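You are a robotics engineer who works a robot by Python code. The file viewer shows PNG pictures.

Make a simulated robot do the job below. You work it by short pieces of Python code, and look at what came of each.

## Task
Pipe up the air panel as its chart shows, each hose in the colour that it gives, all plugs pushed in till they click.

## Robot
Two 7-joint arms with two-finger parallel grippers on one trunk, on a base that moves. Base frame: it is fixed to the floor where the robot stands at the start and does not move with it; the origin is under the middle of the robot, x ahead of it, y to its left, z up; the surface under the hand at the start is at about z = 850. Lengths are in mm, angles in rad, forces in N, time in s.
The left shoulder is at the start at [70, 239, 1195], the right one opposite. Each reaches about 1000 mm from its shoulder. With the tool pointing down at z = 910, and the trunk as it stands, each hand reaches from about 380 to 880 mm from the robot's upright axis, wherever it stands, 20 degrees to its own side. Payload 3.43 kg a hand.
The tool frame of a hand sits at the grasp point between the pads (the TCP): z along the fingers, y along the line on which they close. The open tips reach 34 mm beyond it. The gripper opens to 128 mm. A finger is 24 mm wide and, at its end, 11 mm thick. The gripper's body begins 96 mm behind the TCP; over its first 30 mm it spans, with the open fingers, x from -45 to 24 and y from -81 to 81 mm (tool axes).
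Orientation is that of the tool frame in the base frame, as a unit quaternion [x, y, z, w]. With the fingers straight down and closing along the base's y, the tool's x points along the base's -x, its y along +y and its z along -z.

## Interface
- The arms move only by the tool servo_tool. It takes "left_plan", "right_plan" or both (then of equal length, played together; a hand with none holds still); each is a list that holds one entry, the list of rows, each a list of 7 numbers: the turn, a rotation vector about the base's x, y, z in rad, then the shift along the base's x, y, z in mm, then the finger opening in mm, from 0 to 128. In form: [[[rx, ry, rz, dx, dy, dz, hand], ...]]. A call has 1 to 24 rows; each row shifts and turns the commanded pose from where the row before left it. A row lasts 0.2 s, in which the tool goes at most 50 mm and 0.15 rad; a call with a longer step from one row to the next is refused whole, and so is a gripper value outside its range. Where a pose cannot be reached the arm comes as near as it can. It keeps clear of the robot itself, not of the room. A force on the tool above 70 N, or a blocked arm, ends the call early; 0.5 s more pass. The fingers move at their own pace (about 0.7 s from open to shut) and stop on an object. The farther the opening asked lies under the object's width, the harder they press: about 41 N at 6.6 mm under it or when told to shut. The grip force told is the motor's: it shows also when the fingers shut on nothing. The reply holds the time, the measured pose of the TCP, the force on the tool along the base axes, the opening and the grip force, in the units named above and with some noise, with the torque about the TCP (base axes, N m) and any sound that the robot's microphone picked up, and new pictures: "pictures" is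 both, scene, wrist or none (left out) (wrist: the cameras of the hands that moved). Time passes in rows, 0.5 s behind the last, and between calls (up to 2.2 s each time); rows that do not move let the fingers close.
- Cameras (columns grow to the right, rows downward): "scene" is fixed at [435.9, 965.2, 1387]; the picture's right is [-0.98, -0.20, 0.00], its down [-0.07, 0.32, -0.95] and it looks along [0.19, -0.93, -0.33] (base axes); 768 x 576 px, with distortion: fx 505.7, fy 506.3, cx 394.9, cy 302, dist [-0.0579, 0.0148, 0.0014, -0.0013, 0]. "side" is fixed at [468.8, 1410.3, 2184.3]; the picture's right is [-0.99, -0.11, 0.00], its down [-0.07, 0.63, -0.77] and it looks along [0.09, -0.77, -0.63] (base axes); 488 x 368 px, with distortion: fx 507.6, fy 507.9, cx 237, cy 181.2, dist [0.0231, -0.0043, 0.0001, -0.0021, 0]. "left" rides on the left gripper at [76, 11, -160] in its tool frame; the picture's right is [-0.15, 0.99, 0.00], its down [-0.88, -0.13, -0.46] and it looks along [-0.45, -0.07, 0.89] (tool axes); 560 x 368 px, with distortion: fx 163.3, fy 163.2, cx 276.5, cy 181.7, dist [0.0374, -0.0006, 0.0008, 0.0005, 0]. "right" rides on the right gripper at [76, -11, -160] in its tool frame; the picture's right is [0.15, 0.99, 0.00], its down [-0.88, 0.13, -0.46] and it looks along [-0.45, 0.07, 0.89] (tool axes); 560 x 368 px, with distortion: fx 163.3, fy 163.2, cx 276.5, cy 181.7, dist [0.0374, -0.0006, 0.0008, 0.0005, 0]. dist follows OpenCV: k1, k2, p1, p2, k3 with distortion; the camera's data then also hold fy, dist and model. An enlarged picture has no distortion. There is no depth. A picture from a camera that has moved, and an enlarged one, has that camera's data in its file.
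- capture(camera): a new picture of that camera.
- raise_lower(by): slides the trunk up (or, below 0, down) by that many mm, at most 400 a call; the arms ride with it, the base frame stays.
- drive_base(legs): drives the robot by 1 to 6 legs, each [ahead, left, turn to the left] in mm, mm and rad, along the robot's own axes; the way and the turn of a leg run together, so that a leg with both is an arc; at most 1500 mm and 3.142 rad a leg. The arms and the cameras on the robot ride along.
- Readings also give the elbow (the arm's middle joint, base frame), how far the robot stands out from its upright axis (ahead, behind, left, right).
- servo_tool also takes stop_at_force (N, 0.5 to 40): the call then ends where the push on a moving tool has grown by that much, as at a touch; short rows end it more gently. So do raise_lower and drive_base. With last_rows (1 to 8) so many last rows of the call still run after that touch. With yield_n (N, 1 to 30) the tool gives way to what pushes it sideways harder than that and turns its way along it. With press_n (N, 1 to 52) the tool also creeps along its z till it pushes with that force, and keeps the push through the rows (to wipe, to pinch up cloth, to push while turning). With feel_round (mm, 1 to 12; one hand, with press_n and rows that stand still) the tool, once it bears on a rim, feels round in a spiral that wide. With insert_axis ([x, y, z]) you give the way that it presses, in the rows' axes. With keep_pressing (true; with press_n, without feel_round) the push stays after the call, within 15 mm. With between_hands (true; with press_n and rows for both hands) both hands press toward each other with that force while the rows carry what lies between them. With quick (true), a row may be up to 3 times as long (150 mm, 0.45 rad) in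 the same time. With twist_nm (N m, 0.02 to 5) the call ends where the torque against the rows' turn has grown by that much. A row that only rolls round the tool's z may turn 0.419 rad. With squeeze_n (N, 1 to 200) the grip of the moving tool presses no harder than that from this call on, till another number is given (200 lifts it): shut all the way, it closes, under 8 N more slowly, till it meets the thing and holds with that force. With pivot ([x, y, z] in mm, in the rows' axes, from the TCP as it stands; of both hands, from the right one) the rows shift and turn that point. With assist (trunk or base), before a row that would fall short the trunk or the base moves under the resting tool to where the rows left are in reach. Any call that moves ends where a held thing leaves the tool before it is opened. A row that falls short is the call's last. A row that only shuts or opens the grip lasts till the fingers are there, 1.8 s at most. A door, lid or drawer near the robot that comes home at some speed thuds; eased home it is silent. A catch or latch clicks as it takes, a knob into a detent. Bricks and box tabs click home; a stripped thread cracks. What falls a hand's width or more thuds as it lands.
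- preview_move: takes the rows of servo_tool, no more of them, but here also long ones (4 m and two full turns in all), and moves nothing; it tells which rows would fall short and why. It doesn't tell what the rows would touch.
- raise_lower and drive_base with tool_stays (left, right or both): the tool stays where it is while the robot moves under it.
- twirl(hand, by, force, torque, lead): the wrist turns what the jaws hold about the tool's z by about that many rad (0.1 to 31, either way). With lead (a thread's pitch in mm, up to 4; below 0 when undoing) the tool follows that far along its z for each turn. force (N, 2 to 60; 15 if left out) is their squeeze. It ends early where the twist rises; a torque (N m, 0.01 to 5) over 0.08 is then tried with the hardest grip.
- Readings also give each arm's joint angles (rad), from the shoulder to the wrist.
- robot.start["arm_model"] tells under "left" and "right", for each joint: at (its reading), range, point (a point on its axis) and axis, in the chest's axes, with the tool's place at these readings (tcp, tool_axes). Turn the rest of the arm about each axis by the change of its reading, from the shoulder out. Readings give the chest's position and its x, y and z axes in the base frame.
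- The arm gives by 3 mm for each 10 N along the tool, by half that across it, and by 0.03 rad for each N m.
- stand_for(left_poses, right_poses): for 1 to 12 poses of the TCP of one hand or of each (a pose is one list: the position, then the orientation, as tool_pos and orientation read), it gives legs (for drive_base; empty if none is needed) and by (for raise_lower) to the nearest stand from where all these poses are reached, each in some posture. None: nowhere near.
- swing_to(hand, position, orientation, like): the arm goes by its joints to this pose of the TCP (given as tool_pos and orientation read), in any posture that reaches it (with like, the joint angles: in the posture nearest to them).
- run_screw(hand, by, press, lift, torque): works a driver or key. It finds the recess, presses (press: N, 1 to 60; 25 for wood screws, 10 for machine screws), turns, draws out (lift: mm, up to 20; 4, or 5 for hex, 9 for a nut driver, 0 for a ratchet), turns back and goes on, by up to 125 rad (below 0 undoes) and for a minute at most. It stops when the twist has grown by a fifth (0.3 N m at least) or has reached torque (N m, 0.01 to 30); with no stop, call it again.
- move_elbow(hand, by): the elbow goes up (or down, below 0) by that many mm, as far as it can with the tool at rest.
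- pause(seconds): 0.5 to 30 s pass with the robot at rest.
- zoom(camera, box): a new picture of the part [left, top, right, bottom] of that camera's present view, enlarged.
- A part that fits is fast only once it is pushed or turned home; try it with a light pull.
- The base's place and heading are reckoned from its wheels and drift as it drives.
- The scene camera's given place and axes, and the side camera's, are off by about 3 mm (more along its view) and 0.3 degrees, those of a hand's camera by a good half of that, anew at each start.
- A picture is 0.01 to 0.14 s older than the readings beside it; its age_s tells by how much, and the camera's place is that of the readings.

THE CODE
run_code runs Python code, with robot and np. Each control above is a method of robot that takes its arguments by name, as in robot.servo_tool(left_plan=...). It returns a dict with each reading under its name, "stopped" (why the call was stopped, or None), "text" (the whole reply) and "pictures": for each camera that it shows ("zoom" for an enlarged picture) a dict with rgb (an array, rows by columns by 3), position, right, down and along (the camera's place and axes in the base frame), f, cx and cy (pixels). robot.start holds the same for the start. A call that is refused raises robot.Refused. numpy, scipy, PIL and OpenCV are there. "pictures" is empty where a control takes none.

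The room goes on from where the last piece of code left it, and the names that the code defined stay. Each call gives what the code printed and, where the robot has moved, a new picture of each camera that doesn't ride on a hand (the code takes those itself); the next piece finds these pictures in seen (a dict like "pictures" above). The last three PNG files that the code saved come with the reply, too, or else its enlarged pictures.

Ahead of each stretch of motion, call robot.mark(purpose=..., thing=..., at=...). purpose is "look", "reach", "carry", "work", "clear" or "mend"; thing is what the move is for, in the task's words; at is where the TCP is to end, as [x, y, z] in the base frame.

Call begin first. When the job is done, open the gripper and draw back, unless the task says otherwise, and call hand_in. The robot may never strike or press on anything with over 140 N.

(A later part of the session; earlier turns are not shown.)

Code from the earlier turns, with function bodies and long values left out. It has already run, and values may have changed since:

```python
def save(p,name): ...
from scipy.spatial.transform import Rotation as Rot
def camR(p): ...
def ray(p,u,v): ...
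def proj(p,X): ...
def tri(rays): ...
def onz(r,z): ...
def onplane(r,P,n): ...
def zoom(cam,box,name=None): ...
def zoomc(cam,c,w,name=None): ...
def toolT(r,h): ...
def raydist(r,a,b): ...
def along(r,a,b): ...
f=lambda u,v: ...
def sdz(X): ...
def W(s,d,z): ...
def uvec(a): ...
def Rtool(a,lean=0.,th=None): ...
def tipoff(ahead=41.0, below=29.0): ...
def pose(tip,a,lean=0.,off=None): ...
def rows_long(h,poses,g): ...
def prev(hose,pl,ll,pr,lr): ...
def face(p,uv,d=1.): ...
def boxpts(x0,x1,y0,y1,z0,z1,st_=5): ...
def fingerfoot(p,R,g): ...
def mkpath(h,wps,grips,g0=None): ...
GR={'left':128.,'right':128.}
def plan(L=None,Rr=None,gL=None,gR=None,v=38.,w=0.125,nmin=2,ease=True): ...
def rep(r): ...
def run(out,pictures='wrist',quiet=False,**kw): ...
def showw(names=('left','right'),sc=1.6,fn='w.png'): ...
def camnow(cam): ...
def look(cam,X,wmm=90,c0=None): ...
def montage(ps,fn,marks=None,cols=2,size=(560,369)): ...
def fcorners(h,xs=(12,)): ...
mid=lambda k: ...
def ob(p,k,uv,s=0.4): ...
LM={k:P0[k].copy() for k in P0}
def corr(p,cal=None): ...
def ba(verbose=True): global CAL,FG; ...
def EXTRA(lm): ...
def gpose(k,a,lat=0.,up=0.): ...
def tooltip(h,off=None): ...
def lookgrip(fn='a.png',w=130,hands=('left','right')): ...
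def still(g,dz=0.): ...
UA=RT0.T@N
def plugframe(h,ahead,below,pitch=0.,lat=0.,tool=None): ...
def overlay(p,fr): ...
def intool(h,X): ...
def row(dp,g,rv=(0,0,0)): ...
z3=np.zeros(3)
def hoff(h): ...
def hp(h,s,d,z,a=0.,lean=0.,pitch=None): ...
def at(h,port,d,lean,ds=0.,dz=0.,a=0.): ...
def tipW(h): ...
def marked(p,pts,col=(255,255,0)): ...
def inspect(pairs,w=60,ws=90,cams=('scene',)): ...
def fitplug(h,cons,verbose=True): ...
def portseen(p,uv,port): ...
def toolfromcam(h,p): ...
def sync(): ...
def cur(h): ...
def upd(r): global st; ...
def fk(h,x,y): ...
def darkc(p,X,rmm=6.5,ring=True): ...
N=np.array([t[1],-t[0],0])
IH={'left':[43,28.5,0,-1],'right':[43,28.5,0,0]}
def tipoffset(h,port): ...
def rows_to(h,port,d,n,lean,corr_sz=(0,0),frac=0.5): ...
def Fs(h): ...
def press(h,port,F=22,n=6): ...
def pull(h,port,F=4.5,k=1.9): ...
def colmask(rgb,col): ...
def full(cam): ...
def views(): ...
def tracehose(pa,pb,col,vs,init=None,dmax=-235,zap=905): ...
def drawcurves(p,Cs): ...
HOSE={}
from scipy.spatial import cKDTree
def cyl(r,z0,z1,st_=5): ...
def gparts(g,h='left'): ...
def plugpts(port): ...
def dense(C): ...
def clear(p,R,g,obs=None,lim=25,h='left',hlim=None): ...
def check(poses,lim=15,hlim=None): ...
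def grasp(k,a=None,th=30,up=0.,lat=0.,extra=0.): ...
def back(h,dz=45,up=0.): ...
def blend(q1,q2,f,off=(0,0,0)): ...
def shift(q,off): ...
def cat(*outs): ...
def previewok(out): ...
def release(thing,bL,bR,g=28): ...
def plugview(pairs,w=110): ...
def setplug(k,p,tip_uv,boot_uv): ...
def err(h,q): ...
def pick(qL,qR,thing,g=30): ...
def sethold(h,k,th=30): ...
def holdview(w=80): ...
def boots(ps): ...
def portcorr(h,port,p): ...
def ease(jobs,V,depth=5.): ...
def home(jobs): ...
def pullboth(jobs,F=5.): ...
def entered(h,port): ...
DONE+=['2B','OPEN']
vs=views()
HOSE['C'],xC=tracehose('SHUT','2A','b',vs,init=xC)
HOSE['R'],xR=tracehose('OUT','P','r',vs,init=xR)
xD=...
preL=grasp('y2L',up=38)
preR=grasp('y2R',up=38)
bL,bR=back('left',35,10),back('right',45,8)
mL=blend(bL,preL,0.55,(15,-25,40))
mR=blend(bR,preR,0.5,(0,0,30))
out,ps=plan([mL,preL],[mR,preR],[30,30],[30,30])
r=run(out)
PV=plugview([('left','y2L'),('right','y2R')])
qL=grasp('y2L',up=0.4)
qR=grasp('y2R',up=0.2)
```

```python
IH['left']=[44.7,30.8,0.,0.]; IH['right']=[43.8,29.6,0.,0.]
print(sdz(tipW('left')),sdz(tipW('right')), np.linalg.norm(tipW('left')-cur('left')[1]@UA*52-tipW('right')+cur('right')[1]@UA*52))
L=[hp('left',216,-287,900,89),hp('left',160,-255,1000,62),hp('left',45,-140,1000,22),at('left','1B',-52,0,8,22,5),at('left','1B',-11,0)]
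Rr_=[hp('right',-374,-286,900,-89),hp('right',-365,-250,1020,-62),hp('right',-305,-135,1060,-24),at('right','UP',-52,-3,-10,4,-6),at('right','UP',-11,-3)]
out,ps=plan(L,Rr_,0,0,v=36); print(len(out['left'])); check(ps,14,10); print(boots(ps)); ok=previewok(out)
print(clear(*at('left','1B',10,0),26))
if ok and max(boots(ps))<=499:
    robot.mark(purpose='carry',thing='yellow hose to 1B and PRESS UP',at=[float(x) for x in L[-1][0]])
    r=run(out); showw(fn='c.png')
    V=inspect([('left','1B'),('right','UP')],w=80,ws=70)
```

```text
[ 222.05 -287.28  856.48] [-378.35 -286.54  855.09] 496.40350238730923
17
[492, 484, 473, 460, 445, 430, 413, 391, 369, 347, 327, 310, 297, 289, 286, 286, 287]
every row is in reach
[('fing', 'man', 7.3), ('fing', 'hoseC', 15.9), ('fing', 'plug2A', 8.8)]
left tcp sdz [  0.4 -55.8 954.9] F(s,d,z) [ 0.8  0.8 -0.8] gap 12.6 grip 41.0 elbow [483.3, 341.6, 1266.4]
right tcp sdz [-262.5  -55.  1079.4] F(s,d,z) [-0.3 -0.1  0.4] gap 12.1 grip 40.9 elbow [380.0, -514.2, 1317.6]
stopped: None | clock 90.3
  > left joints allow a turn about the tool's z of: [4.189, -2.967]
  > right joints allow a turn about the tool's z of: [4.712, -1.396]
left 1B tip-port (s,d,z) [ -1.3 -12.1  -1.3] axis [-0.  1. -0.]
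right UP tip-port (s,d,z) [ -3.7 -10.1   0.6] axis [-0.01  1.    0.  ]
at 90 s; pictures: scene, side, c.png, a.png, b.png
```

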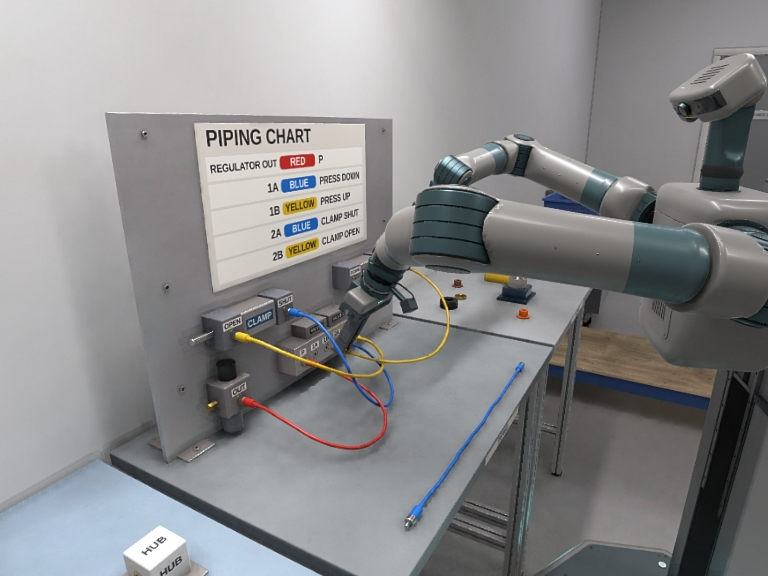

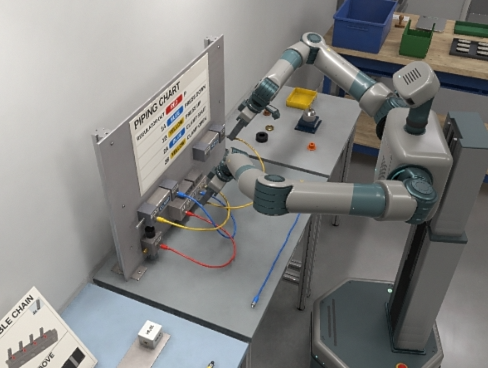

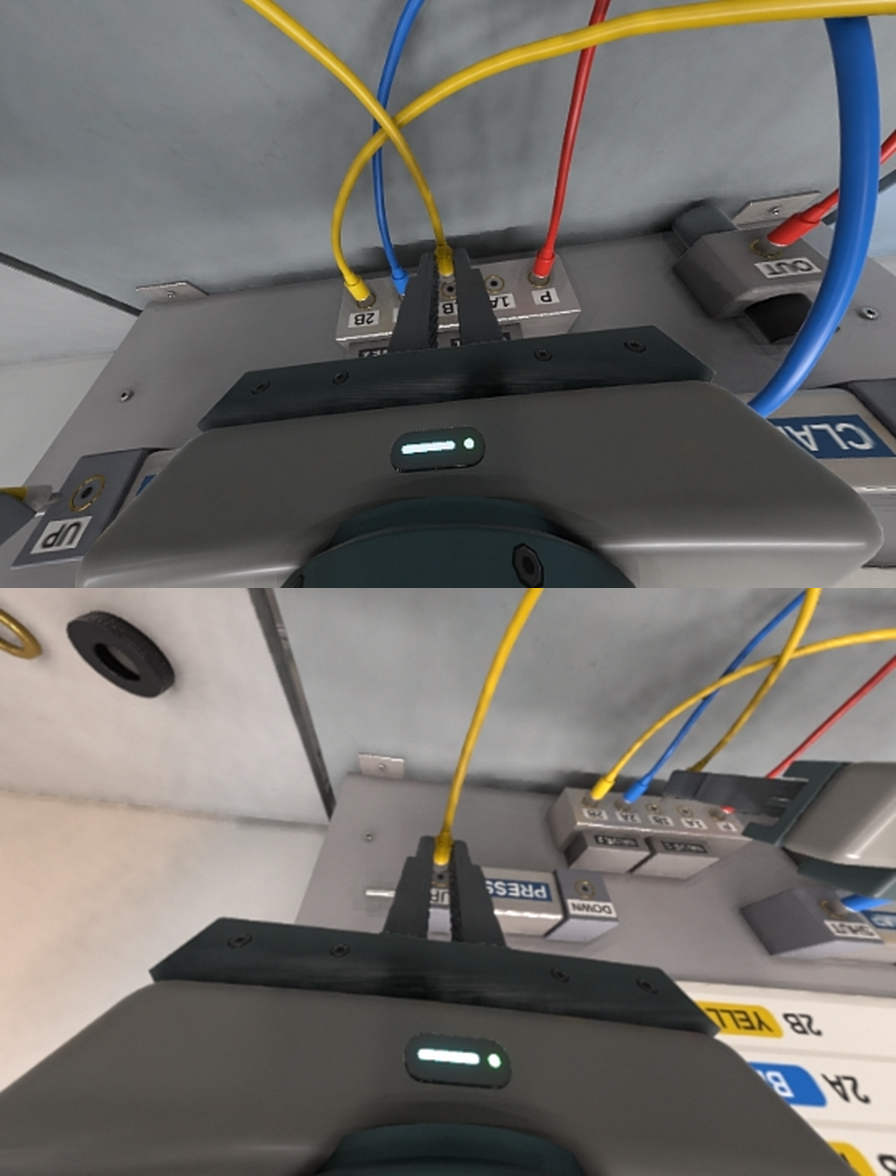

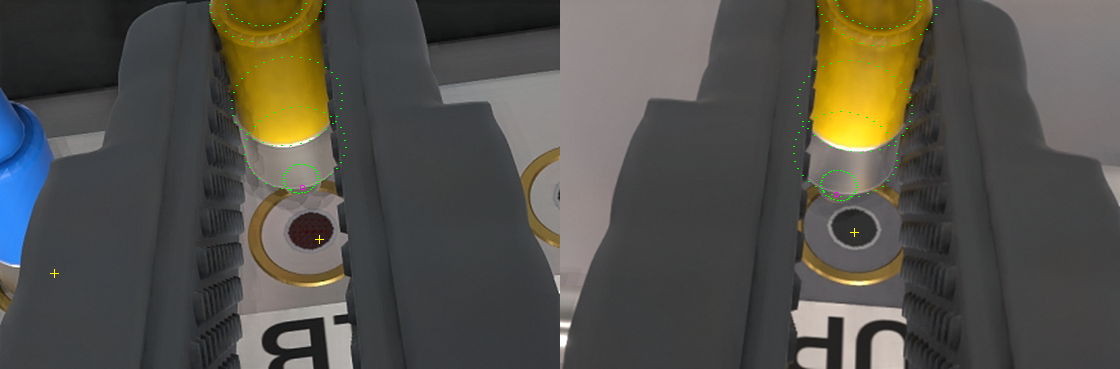

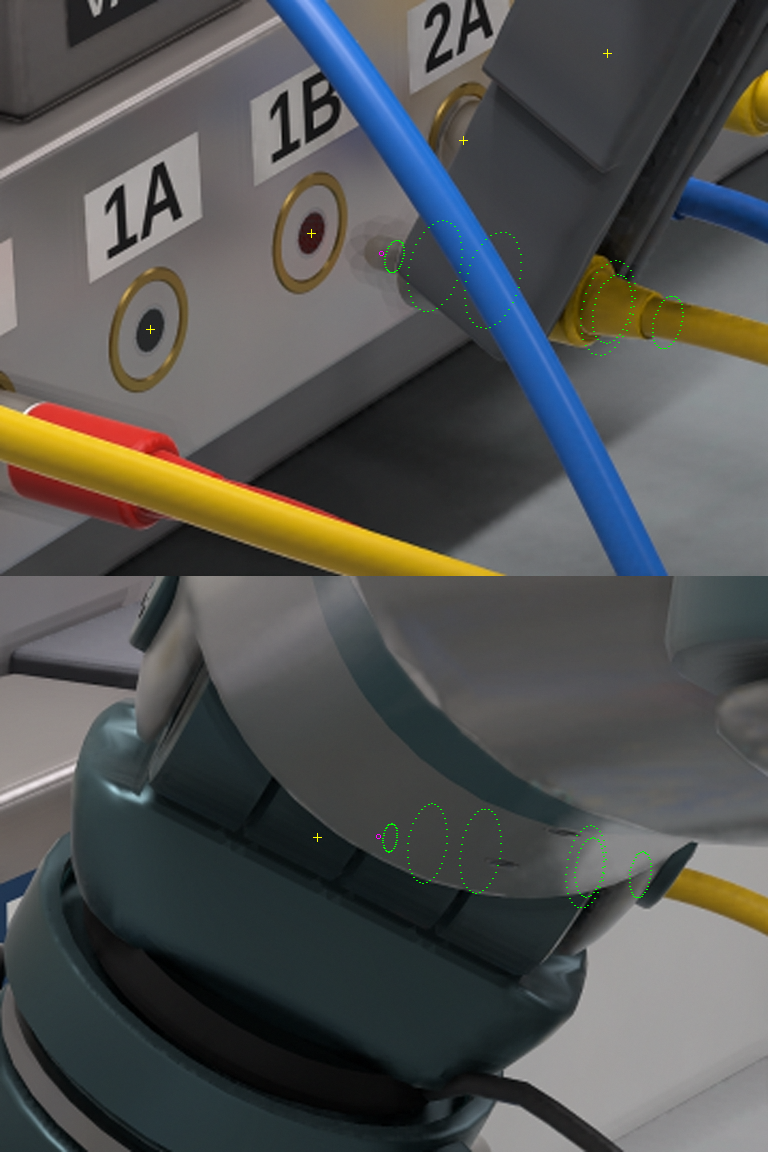

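```python
def pullboth(jobs,F=5.):
    K={'left':1.7,'right':1.95}; out={}; o0={}
    for h,port,_ in jobs:
        dist=min((F-Fs(h)[1])/K[h],13); o0[h]=tipoffset(h,port); out[h]=[row(-N*dist*f,0) for f in (0.4,0.3,0.2,0.1)]+[row(z3,0)]*2
    robot.mark(purpose='work',thing='light pull on the plugs in '+' and '.join(j[1] for j in jobs),at=[float(x) for x in cur(jobs[0][0])[0]])
    r=run(out,quiet=True); ok=True
    for h,port,_ in jobs:
        o=tipoffset(h,port); print('pull',h,port,'off',o.round(1),'F',Fs(h).round(1),r.get('heard')); ok&=(o[1]>o0[h][1]-2.5 and Fs(h)[1]>2)
    return ok
jobs=[('left','1B',0),('right','UP',-3)]
ease(jobs,V)
print(home(jobs))
V=inspect([('left','1B'),('right','UP')],w=80,ws=70,cams=('side',))
```

```text
ring 1B [-1.3 -1.5  8.5] 0.72
ring UP [-0.2 -0.6  8.4] 0.83
ease left 1B [-0.   1.8 -0.3] F [-0.1 -4.5  0. ] None None
ease right UP [ 0.1  1.4 -1.1] F [-1.9 -3.9 -0.3] None None
press left 1B heard snap stopped None off [-0.  10.1  0.2] F [  2.1 -16.9   3.3]
press right UP heard snap stopped None off [ 0.5  8.6 -0.5] F [ -4.3 -17.3  -1.6]
pull left 1B off [0.4 9.2 0.1] F [2.7 9.2 0.1] None
pull right UP off [ 0.4 10.2 -0.6] F [-2.1  3.5  0.9] None
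True
left 1B tip-port (s,d,z) [0.4 9.2 0.1] axis [0.01 1.   0.01]
right UP tip-port (s,d,z) [ 0.4 10.2 -0.6] axis [0.   1.   0.01]
at 97 s; pictures: scene, side, a.png, c.png
```

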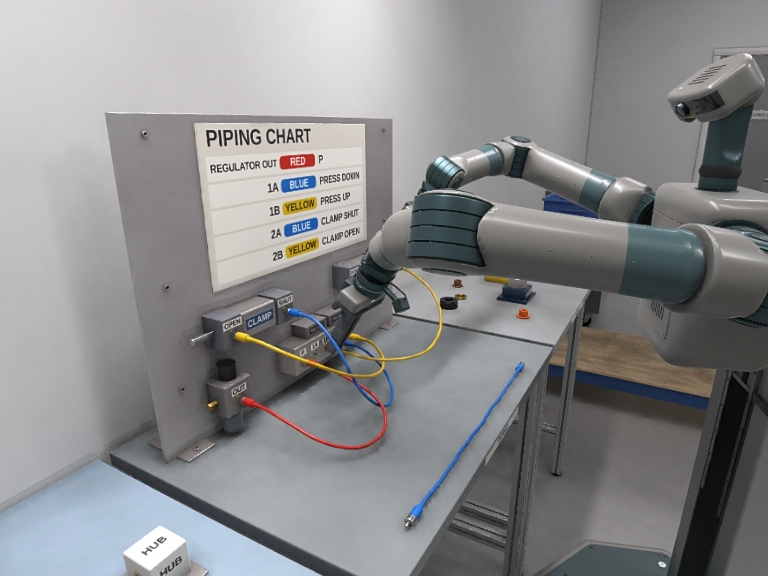

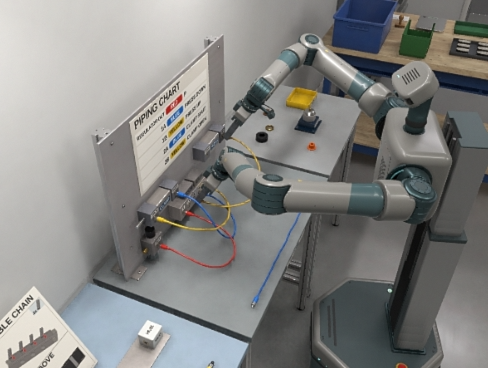

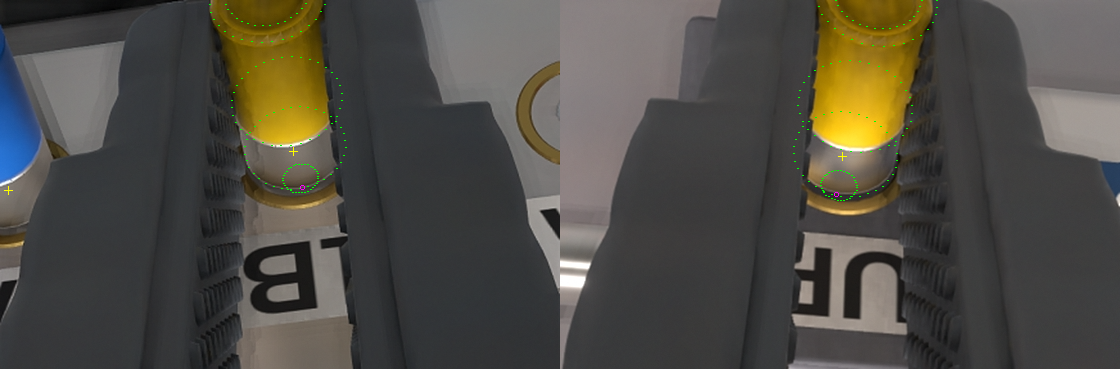

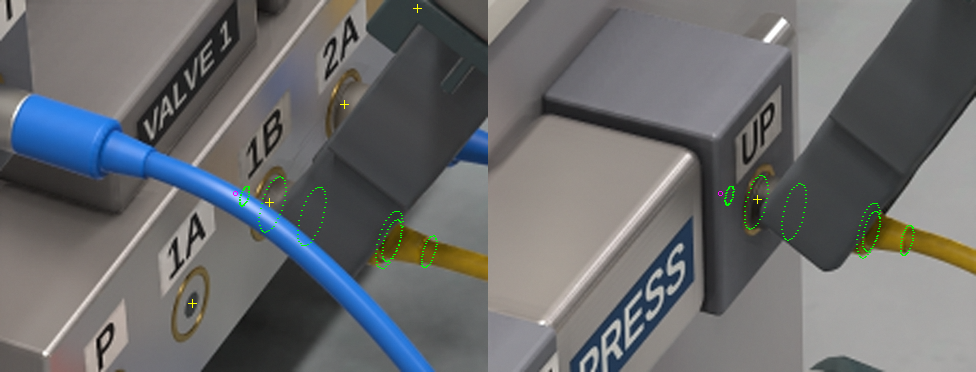

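```python
DONE+=['1B','UP']
vs=views()
HOSE['C'],xC=tracehose('SHUT','2A','b',vs,init=xC)
HOSE['R'],xR=tracehose('OUT','P','r',vs,init=xR)
HOSE['D'],xD=tracehose('OPEN','2B','y',vs,init=xD)
HOSE['B'],xB=tracehose('UP','1B','y',vs,init=np.array([(-250,-100,1036),(-225,-150,1005),(-188,-182,970),(-137,-195,937),(-80,-182,915),(-33,-148,912),(-7,-100,920)],float))
print(np.c_[HOSE['C'],HOSE['D'],HOSE['B']][::4].round(0))
montage([drawcurves(p,list(HOSE.values())) for p in vs],'a.png',size=(768,500))
preL=grasp('b2L',up=38); preR=grasp('b2R',up=38)
bL,bR=back('left',45,15),back('right',35,10)
mL=blend(bL,preL,0.5,(-25,-25,65)); mR=blend(bR,preR,0.55,(-10,-20,45))
out,ps=plan([bL,mL,preL],[bR,mR,preR],[26,30,30],[26,30,30]); print(len(out['left'])); check(ps,14,10); ok=previewok(out)
print(clear(*grasp('b2L'),30),clear(*grasp('b2R'),30,h='right'))
IHs=dict(IH)
for ln in(0,-4,-8): print(ln,clear(*at('left','1A',10,ln),26))
for ln in(-8,-14): print(ln,clear(*at('right','DOWN',10,ln),26,h='right'))
```

```text
[[ 122.  -42. 1049.  259.  -42. 1049. -258.  -42. 1049.]
 [ 125.  -74. 1042.  254.  -74. 1043. -256.  -74. 1043.]
 [ 132. -104. 1025.  242. -102. 1028. -251. -103. 1031.]
 [ 138. -130. 1004.  222. -124. 1012. -242. -130. 1016.]
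 [ 141. -151.  977.  198. -141.  995. -228. -155. 1000.]
 [ 138. -167.  948.  172. -153.  978. -210. -176.  980.]
 [ 126. -178.  919.  143. -161.  961. -186. -190.  958.]
 [ 106. -185.  893.  113. -164.  946. -159. -197.  936.]
 [  79. -189.  874.   82. -163.  933. -128. -197.  920.]
 [  47. -187.  864.   51. -159.  922.  -95. -190.  913.]
 [  17. -175.  865.   19. -151.  913.  -64. -176.  912.]
 [  -9. -155.  875.  -12. -139.  908.  -38. -156.  914.]
 [ -26. -129.  890.  -40. -120.  909.  -20. -129.  915.]
 [ -36. -100.  906.  -63.  -96.  914.   -9.  -98.  917.]
 [ -40.  -67.  920.  -77.  -67.  921.   -2.  -67.  922.]]
17
right 0 [-260.  -39. 1096.] [('fing', 'press', 11.1), ('fing', 'plugUP', 6.0)]
every row is in reach
[] []
0 [('fing', 'man', 7.2), ('fing', 'hoseR', 15.8), ('fing', 'hoseB', 15.7), ('fing', 'plugP', 8.6), ('fing', 'plug1B', 8.5), ('body', 'hoseC', 16.4)]
-4 [('fing', 'man', 7.2), ('fing', 'valves', 24.3), ('fing', 'hoseR', 16.4), ('fing', 'hoseB', 14.9), ('fing', 'plugP', 8.4), ('fing', 'plug1B', 8.3)]
-8 [('fing', 'man', 7.2), ('fing', 'valves', 23.6), ('fing', 'hoseR', 17.1), ('fing', 'hoseB', 14.0), ('fing', 'plugP', 8.1), ('fing', 'plug1B', 8.1)]
-8 [('fing', 'press', 6.4)]
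-14 [('fing', 'press', 6.4)]
at 97 s; pictures: scene, side, a.png
```

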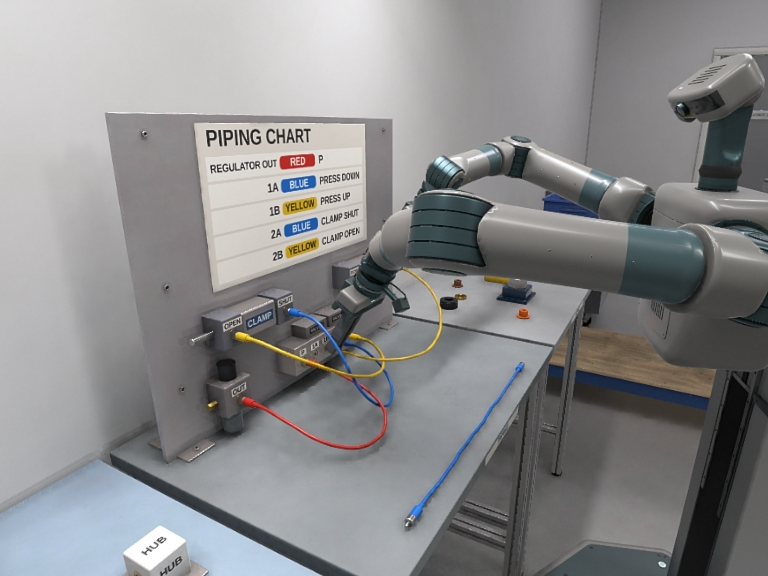

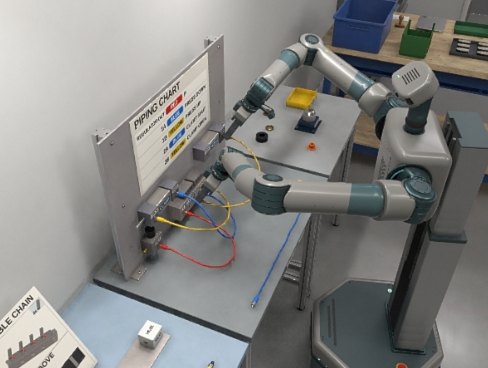

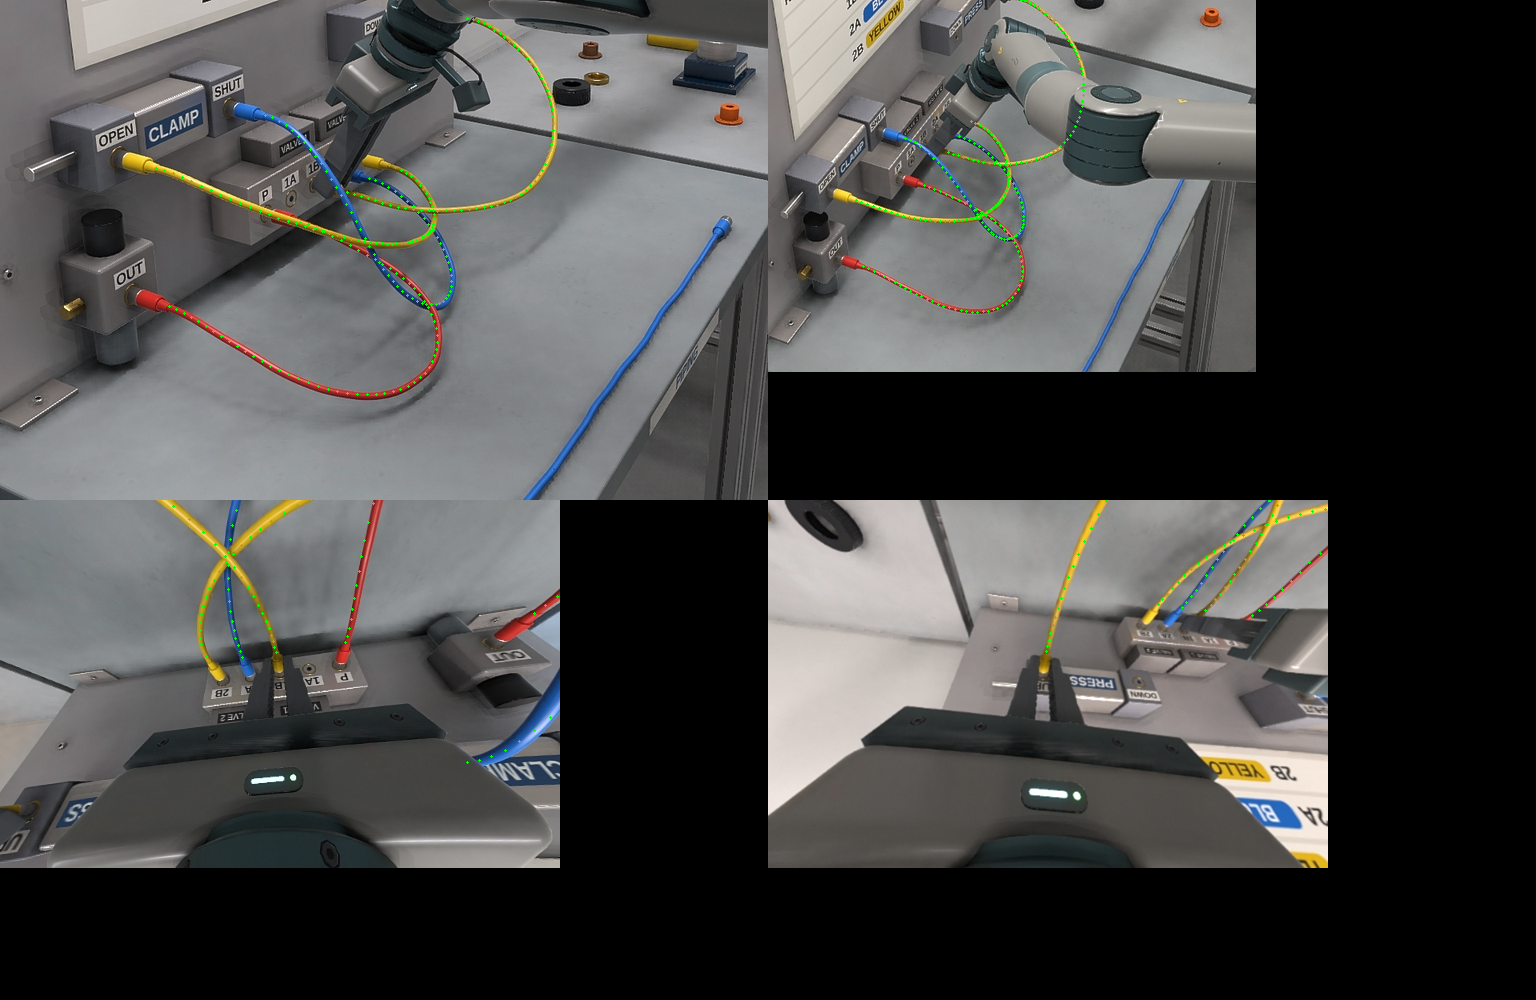

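```python
r=release('second yellow hose',bL,bR,g=26); print(r['stopped'],r.get('heard'))
robot.mark(purpose='reach',thing='second blue hose, both plugs',at=[float(x) for x in preL[0]])
out,ps=plan([mL,preL],[mR,preR],[30,30],[30,30]); check(ps,14,8)
r=run(out)
print(err('left',preL),err('right',preR),Rot.from_matrix(cur('left')[1]@preL[1].T).as_rotvec(),Rot.from_matrix(cur('right')[1]@preR[1].T).as_rotvec())
PV=plugview([('left','b2L'),('right','b2R')])
```

```text
None None
left tcp sdz [ 281.3 -371.1  927.9] F(s,d,z) [-0.5  0.4  0.5] gap 29.3 grip 0.0 elbow [360.8, 545.2, 1267.0]
right tcp sdz [-232.1 -369.2  922.8] F(s,d,z) [-0.4  0.5 -0.4] gap 29.9 grip 0.1 elbow [489.8, -292.2, 1276.6]
stopped: None | clock 105.6
  > left joints allow a turn about the tool's z of: [5.585, -0.349]
  > right joints allow a turn about the tool's z of: [2.793, -3.665]
[ 2.41 -1.21  2.47] [ 2.7   0.14 -2.11] [-0.  0.  0.] [-0.01  0.    0.  ]
at 106 s; pictures: scene, side, a.png
```

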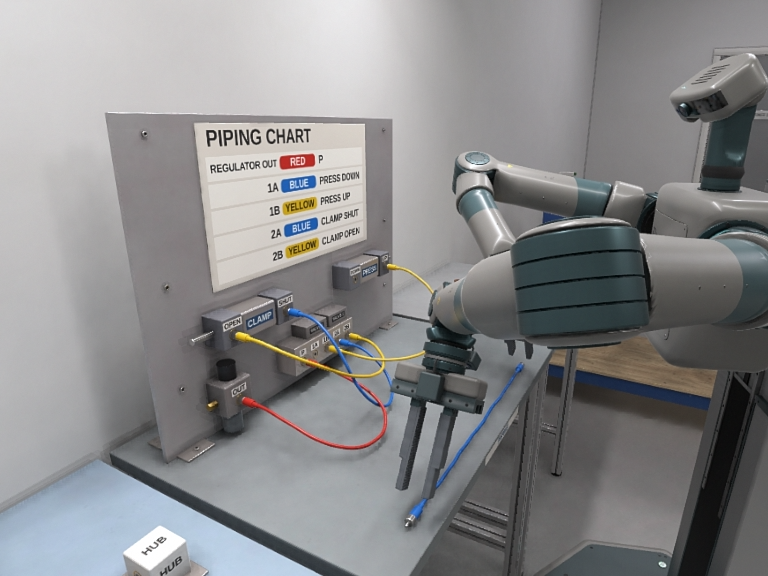

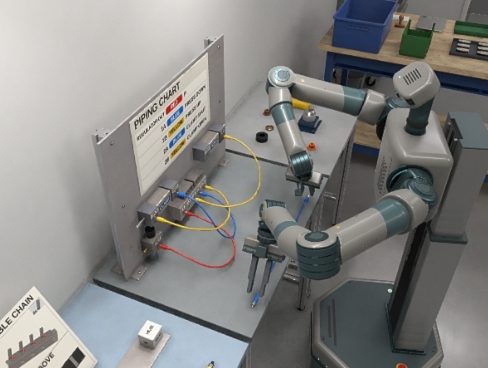

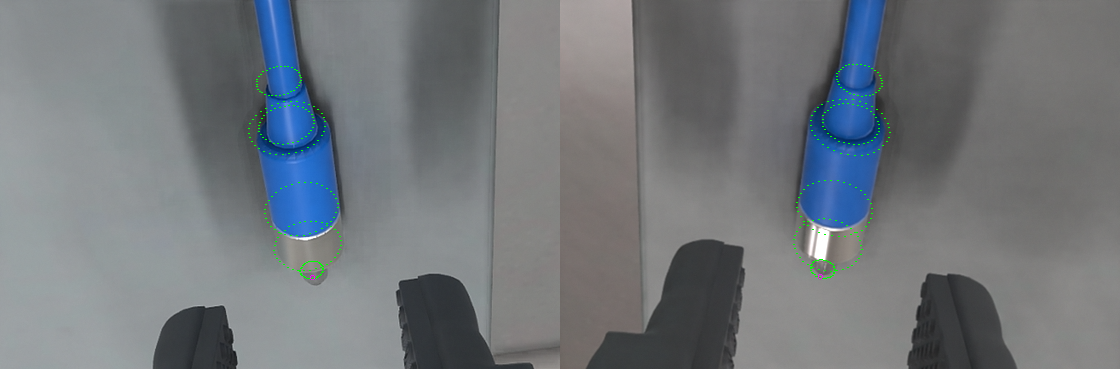

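```python
setplug('b2L',PV[0],(314,279),(283,86)); setplug('b2R',PV[1],(261,273),(297,78))
qL=grasp('b2L',up=0.1); qR=grasp('b2R',up=0.2)
if pick(qL,qR,'second blue hose, both plugs'):
    sethold('left','b2L'); sethold('right','b2R'); G=holdview()
```

```text
b2L [ 323.72 -371.71  855.9 ] [ 272.42 -371.57  855.9 ] 51.30062924533115
b2R [-275.37 -370.98  855.9 ] [-223.56 -370.45  855.9 ] 51.81045900603811
None err [-0.4  0.3  1. ] [-1.1 -0.2  1.8] [-0.3  0.3 -0.3] [-0.4 -0.5 -0.1]
left tcp sdz [ 281.5 -371.4  886. ] F(s,d,z) [0.7 0.5 0.1] gap 12.2 grip 39.0 elbow [367.9, 544.5, 1235.9]
right tcp sdz [-232.8 -371.9  887.5] F(s,d,z) [ 0.4 -0.7  0. ] gap 12.2 grip 39.5 elbow [493.2, -290.7, 1250.2]
stopped: None | clock 108.6
  > left joints allow a turn about the tool's z of: [5.76, -0.349]
  > right joints allow a turn about the tool's z of: [2.618, -3.665]
err [ 1.7  1.1 -0.6] [-0.9  0.2  2.2]
left [41.8 28.9 -0.1  0. ]
right [42.6 31.6 -0.   0. ]
at 109 s; pictures: scene, side, a.png
```

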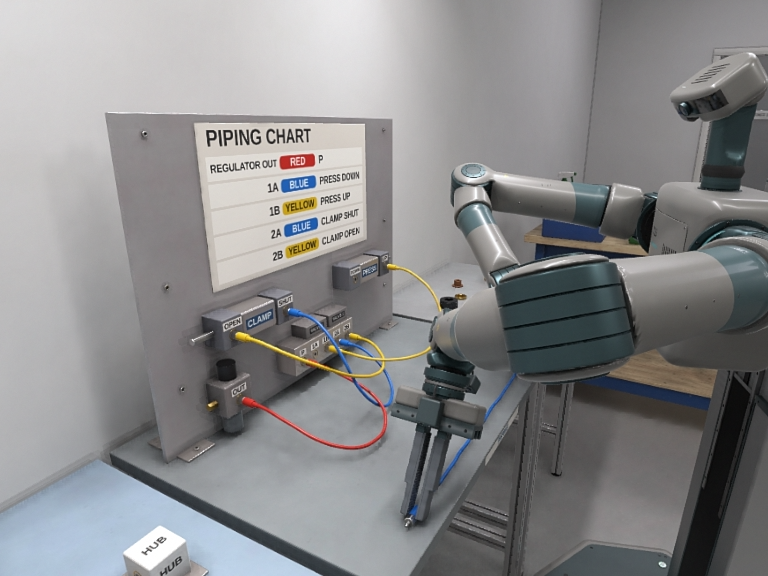

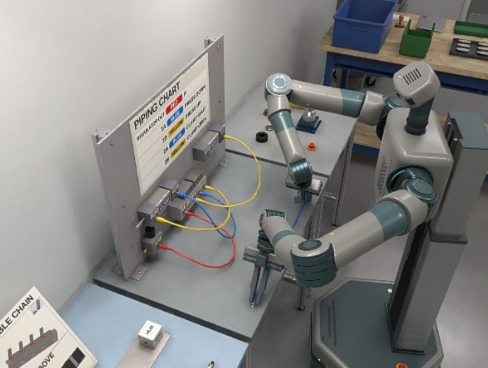

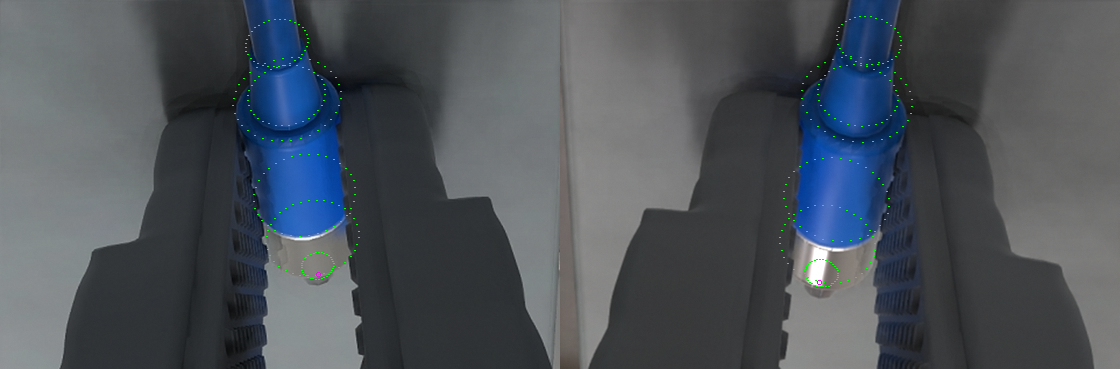

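```python
IH['left']=[42.3,29.0,0.,0.]; IH['right']=[43.0,31.0,0.,0.]
print(sdz(tipW('left')),sdz(tipW('right')), np.linalg.norm(tipW('left')-cur('left')[1]@UA*52-tipW('right')+cur('right')[1]@UA*52))
L=[hp('left',317,-368,900,89),hp('left',225,-305,1010,60),hp('left',72,-150,1015,16,-2),at('left','1A',-52,-4,3,26,2),at('left','1A',-11,-4)]
Rr_=[hp('right',-271,-368,900,-89),hp('right',-262,-300,1040,-60,-3),hp('right',-178,-140,1075,-18,-10),at('right','DOWN',-52,-12,-12,6,-5),at('right','DOWN',-11,-12)]
out,ps=plan(L,Rr_,0,0,v=36); print(len(out['left'])); check(ps,14,10); print(boots(ps)); ok=previewok(out)
def handgap(a,b):
    A_=np.vstack([a[0]+v@a[1].T for v in gparts(15,'left').values()]); B_=np.vstack([b[0]+v@b[1].T for v in gparts(15,'right').values()])
    return round(cKDTree(A_).query(B_)[0].min())
gaps=[handgap(a,b) for a,b in zip(ps['left'],ps['right'])]; print(gaps)
if ok and max(boots(ps))<=499 and min(gaps)>25:
    robot.mark(purpose='carry',thing='blue hose to 1A and PRESS DOWN',at=[float(x) for x in L[-1][0]])
    r=run(out); showw(fn='b.png')
    V=inspect([('left','1A'),('right','DOWN')],w=80,ws=70,cams=('side',))
```

```text
[ 324.8  -370.56  855.76] [-276.03 -370.85  856.52] 496.8341523263236
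18
[492, 481, 465, 443, 419, 397, 374, 345, 314, 283, 255, 233, 218, 206, 201, 201, 203, 205]
every row is in reach
[147, 133, 111, 89, 73, 65, 61, 55, 51, 49, 51, 60, 65, 65, 60, 56, 54, 54]
left tcp sdz [ 37.8 -53.6 952.9] F(s,d,z) [0.1 0.1 0.3] gap 12.2 grip 39.2 elbow [481.3, 357.4, 1257.2]
right tcp sdz [-127.2  -55.4 1078.3] F(s,d,z) [ 0.2  0.8 -0.2] gap 12.2 grip 38.4 elbow [438.1, -428.6, 1315.8]
stopped: None | clock 113.4
  > left joints allow a turn about the tool's z of: [4.189, -3.142]
  > right joints allow a turn about the tool's z of: [4.712, -1.571]
left 1A tip-port (s,d,z) [ -0.7 -11.3  -1. ] axis [-0.  1.  0.]
right DOWN tip-port (s,d,z) [  1.7 -12.8  -2.2] axis [0. 1. 0.]
at 113 s; pictures: scene, side, b.png, a.png, c.png
```

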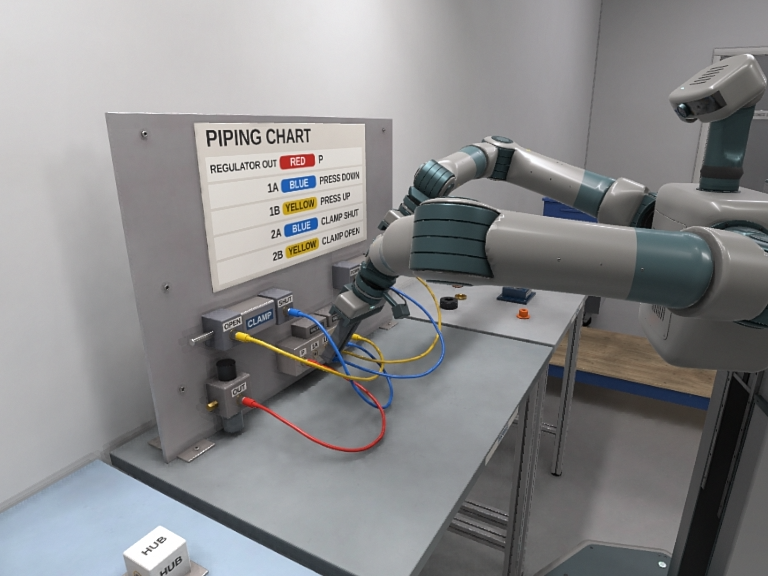

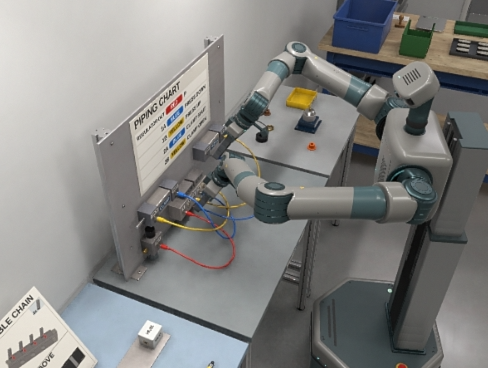

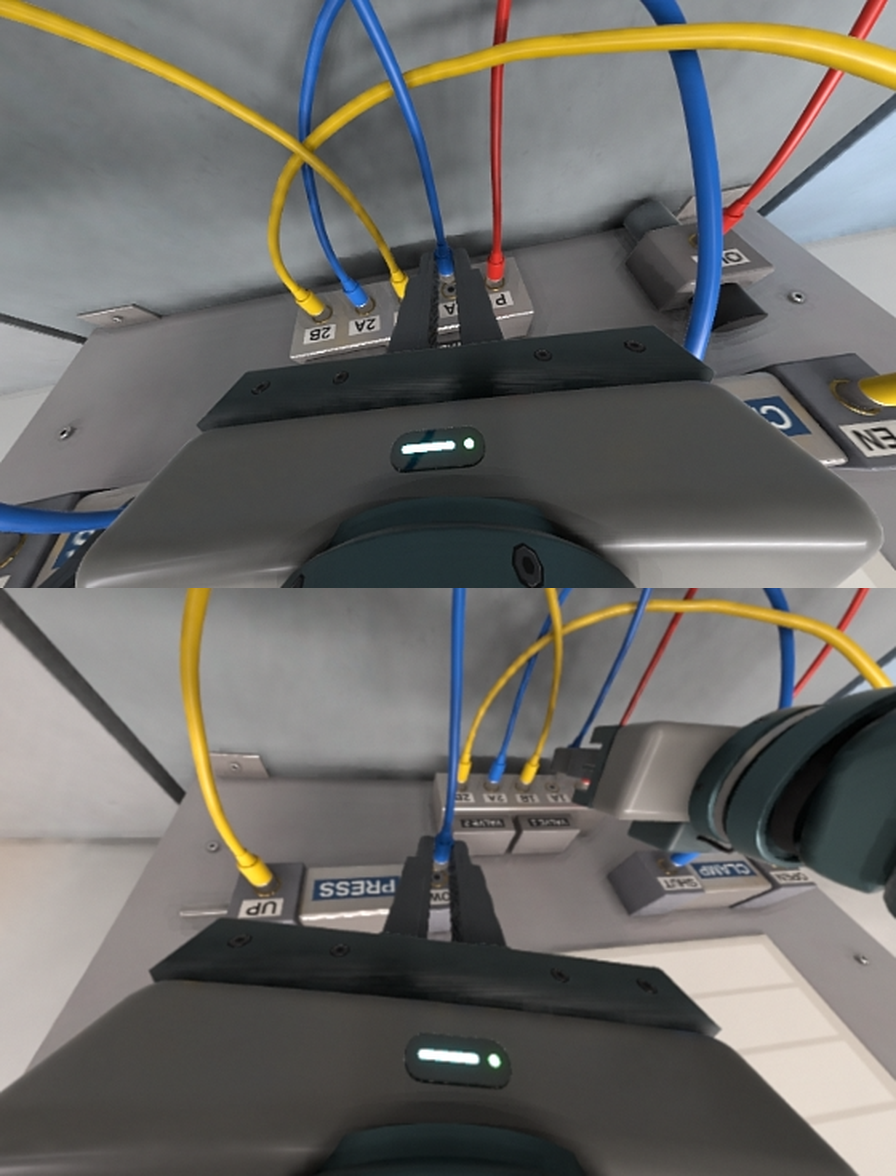

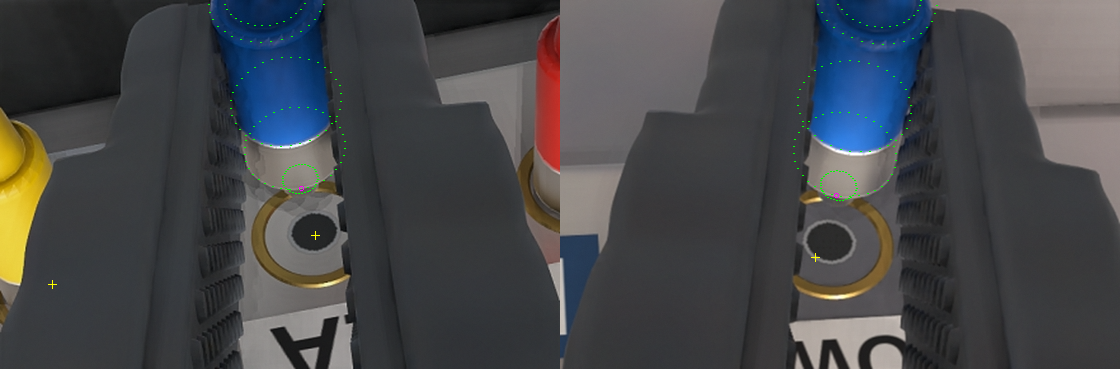

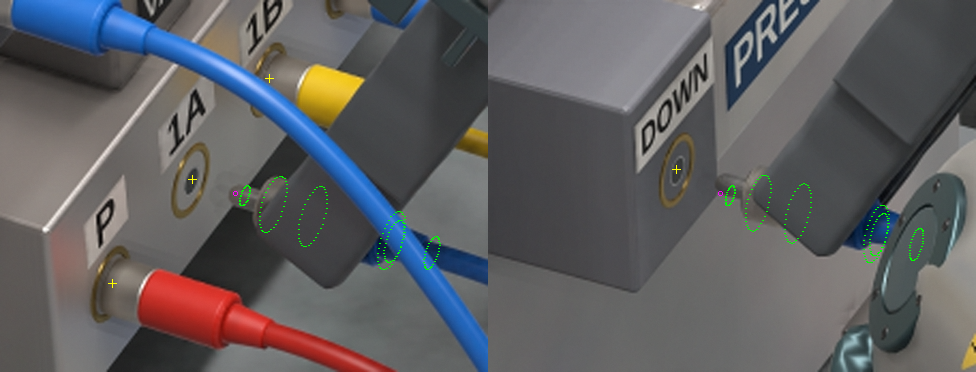

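```python
IH['right'][1]=30.6
def portcorr(h,port,p):
    d=darkc(p,LM[port])
    if d is None or d[2]<0.5 or np.abs(d[1][:2]).max()>4: raise Exception('no ring '+port+str(d))
    print('ring',port,d[1].round(1),round(d[2],2)); return (d[1][0],d[1][1]*0.85)
portseen(V['right'],(269,244),'DOWN'); portseen(V['left'],(314,232),'1A')
jobs=[('left','1A',-4),('right','DOWN',-12)]
ease(jobs,V)
V1=[look(h,tipW(h),80) for h in('left','right')]; montage(V1,'b.png')
print(home(jobs))
V=inspect([('left','1A'),('right','DOWN')],w=80,ws=70,cams=('side',))
```

```text
DOWN seen-model [ 2.2 -0.  -2.3]
1A seen-model [-0.1  0.  -0.6]
ring 1A [-0.2 -0.4  8.5] 0.67
ring DOWN [ 2.3 -2.4  8.5] 0.72
ease left 1A [-0.5  1.5  0.6] F [ 1.9 -5.9 -0.3] None None
ease right DOWN [ 0.9  3.5 -0.8] F [-2.6 -6.5  1.3] None None
press left 1A heard snap stopped None off [1.2 8.5 1.7] F [  0.4 -15.7   1.2]
press right DOWN heard snap stopped None off [ 0.9  9.3 -0.9] F [ -5.6 -20.    0.2]
pull left 1A off [-0.   9.2 -0.4] F [ 1.6  9.3 -1. ] None
pull right DOWN off [ 1.   8.9 -0.1] F [-1.2  2.8  4. ] None
True
left 1A tip-port (s,d,z) [-0.   9.2 -0.4] axis [0.   1.   0.01]
right DOWN tip-port (s,d,z) [ 1.   8.9 -0.1] axis [-0.01  1.    0.01]
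at 120 s; pictures: scene, side, b.png, a.png, c.png
```

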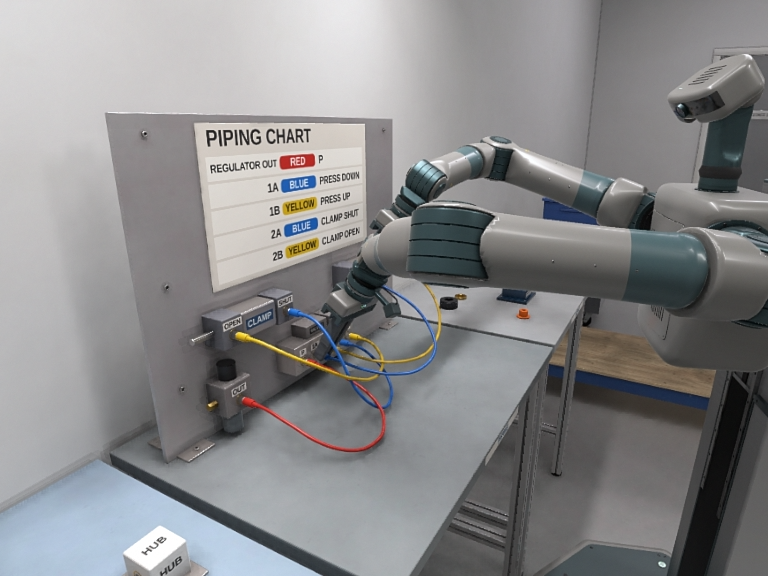

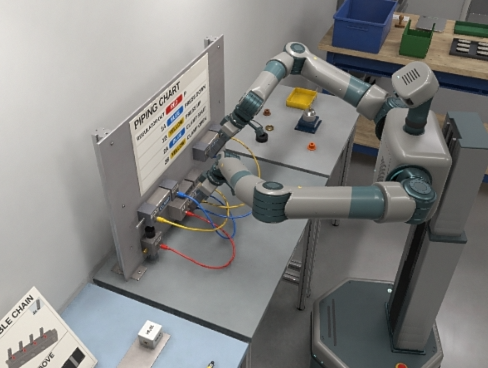

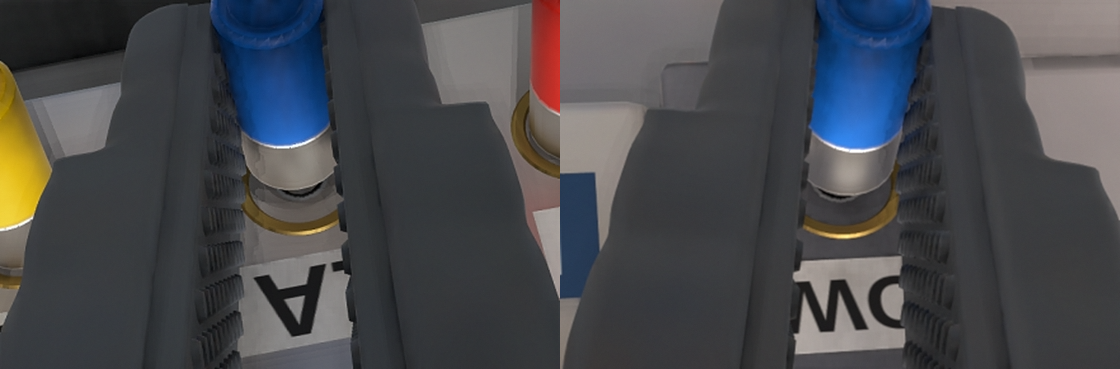

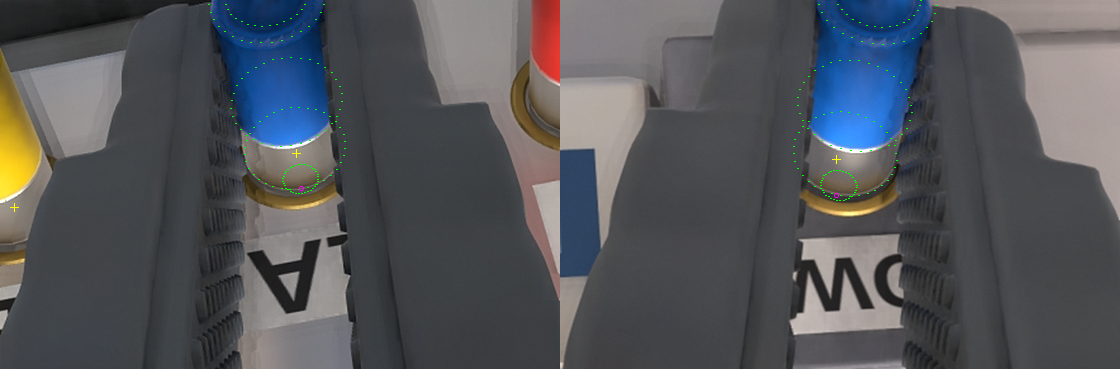

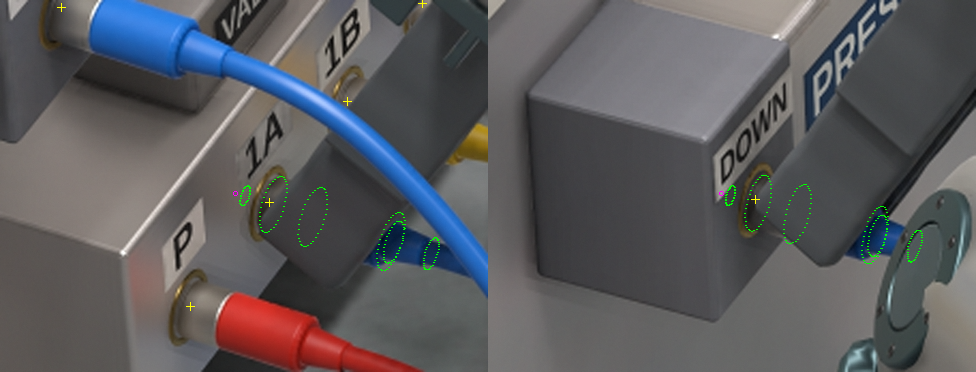

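```python
DONE+=['1A','DOWN']
vs=views()
HOSE['C'],xC=tracehose('SHUT','2A','b',vs,init=xC); HOSE['D'],xD=tracehose('OPEN','2B','y',vs,init=xD); HOSE['B'],xB=tracehose('UP','1B','y',vs,init=xB)
HOSE['A'],xA=tracehose('DOWN','1A','b',vs,init=np.array([(-123,-100,1036),(-124,-152,1005),(-112,-198,965),(-62,-222,922),(-5,-205,905),(26,-160,910),(38,-100,920)],float))
print(HOSE['A'][::5].round(0))
bL,bR=back('left',50,15),back('right',45,15)
eL=(W(110,-260,1170),Rtool(5,0,25)); eR=(W(-270,-260,1220),Rtool(-5,-3,25))
mL=blend(bL,eL,0.5,(-25,15,20)); mR=blend(bR,eR,0.5,(0,0,10))
out,ps=plan([bL,mL,eL],[bR,mR,eR],[26,45,100],[26,45,100]); check(ps,14,8); ok=previewok(out)
gaps=[handgap(a,b) for a,b in zip(ps['left'],ps['right'])]; print(gaps)
if ok and min(gaps)>25:
    robot.mark(purpose='clear',thing='air panel',at=[float(x) for x in eL[0]])
    GR['left']=GR['right']=26.
    o1={h:[row(z3,26)]*2 for h in('left','right')}
    o2,ps=plan([bL,mL,eL],[bR,mR,eR],[26,45,100],[26,45,100],v=32)
    r=run(cat(o1,o2))
    f1=zoom('scene',[190,240,460,460],'a.png'); f2=zoom('scene',[280,315,380,390],'b.png')
    showw(fn='c.png')
```

```text
[[-122.  -42. 1049.]
 [-123.  -85. 1041.]
 [-124. -127. 1021.]
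 [-121. -167.  996.]
 [-110. -201.  966.]
 [ -86. -221.  935.]
 [ -50. -223.  914.]
 [ -13. -209.  908.]
 [  16. -182.  910.]
 [  32. -146.  912.]
 [  37. -109.  914.]
 [  39.  -73.  921.]]
left 0 [ 36. -40. 971.] [('fing', 'man', 12.4), ('fing', 'plug1A', 6.1)]
right 0 [-129.  -40. 1097.] [('fing', 'press', 12.1), ('fing', 'plugDOWN', 6.1)]
every row is in reach
[52, 56, 66, 86, 108, 127, 148, 175, 207, 232, 245]
left tcp sdz [ 108.5 -266.6 1172.2] F(s,d,z) [-0.4  0.2  0. ] gap 100.3 grip 0.1 elbow [351.5, 517.2, 1367.9]
right tcp sdz [-270.1 -262.8 1220.3] F(s,d,z) [-0.   0.3  0.4] gap 100.1 grip 0.0 elbow [328.0, -492.6, 1426.2]
stopped: None | clock 124.9
  > left joints allow a turn about the tool's z of: [4.014, -1.92]
  > right joints allow a turn about the tool's z of: [4.538, -1.92]
at 125 s; pictures: scene, side, a.png, b.png, c.png
```

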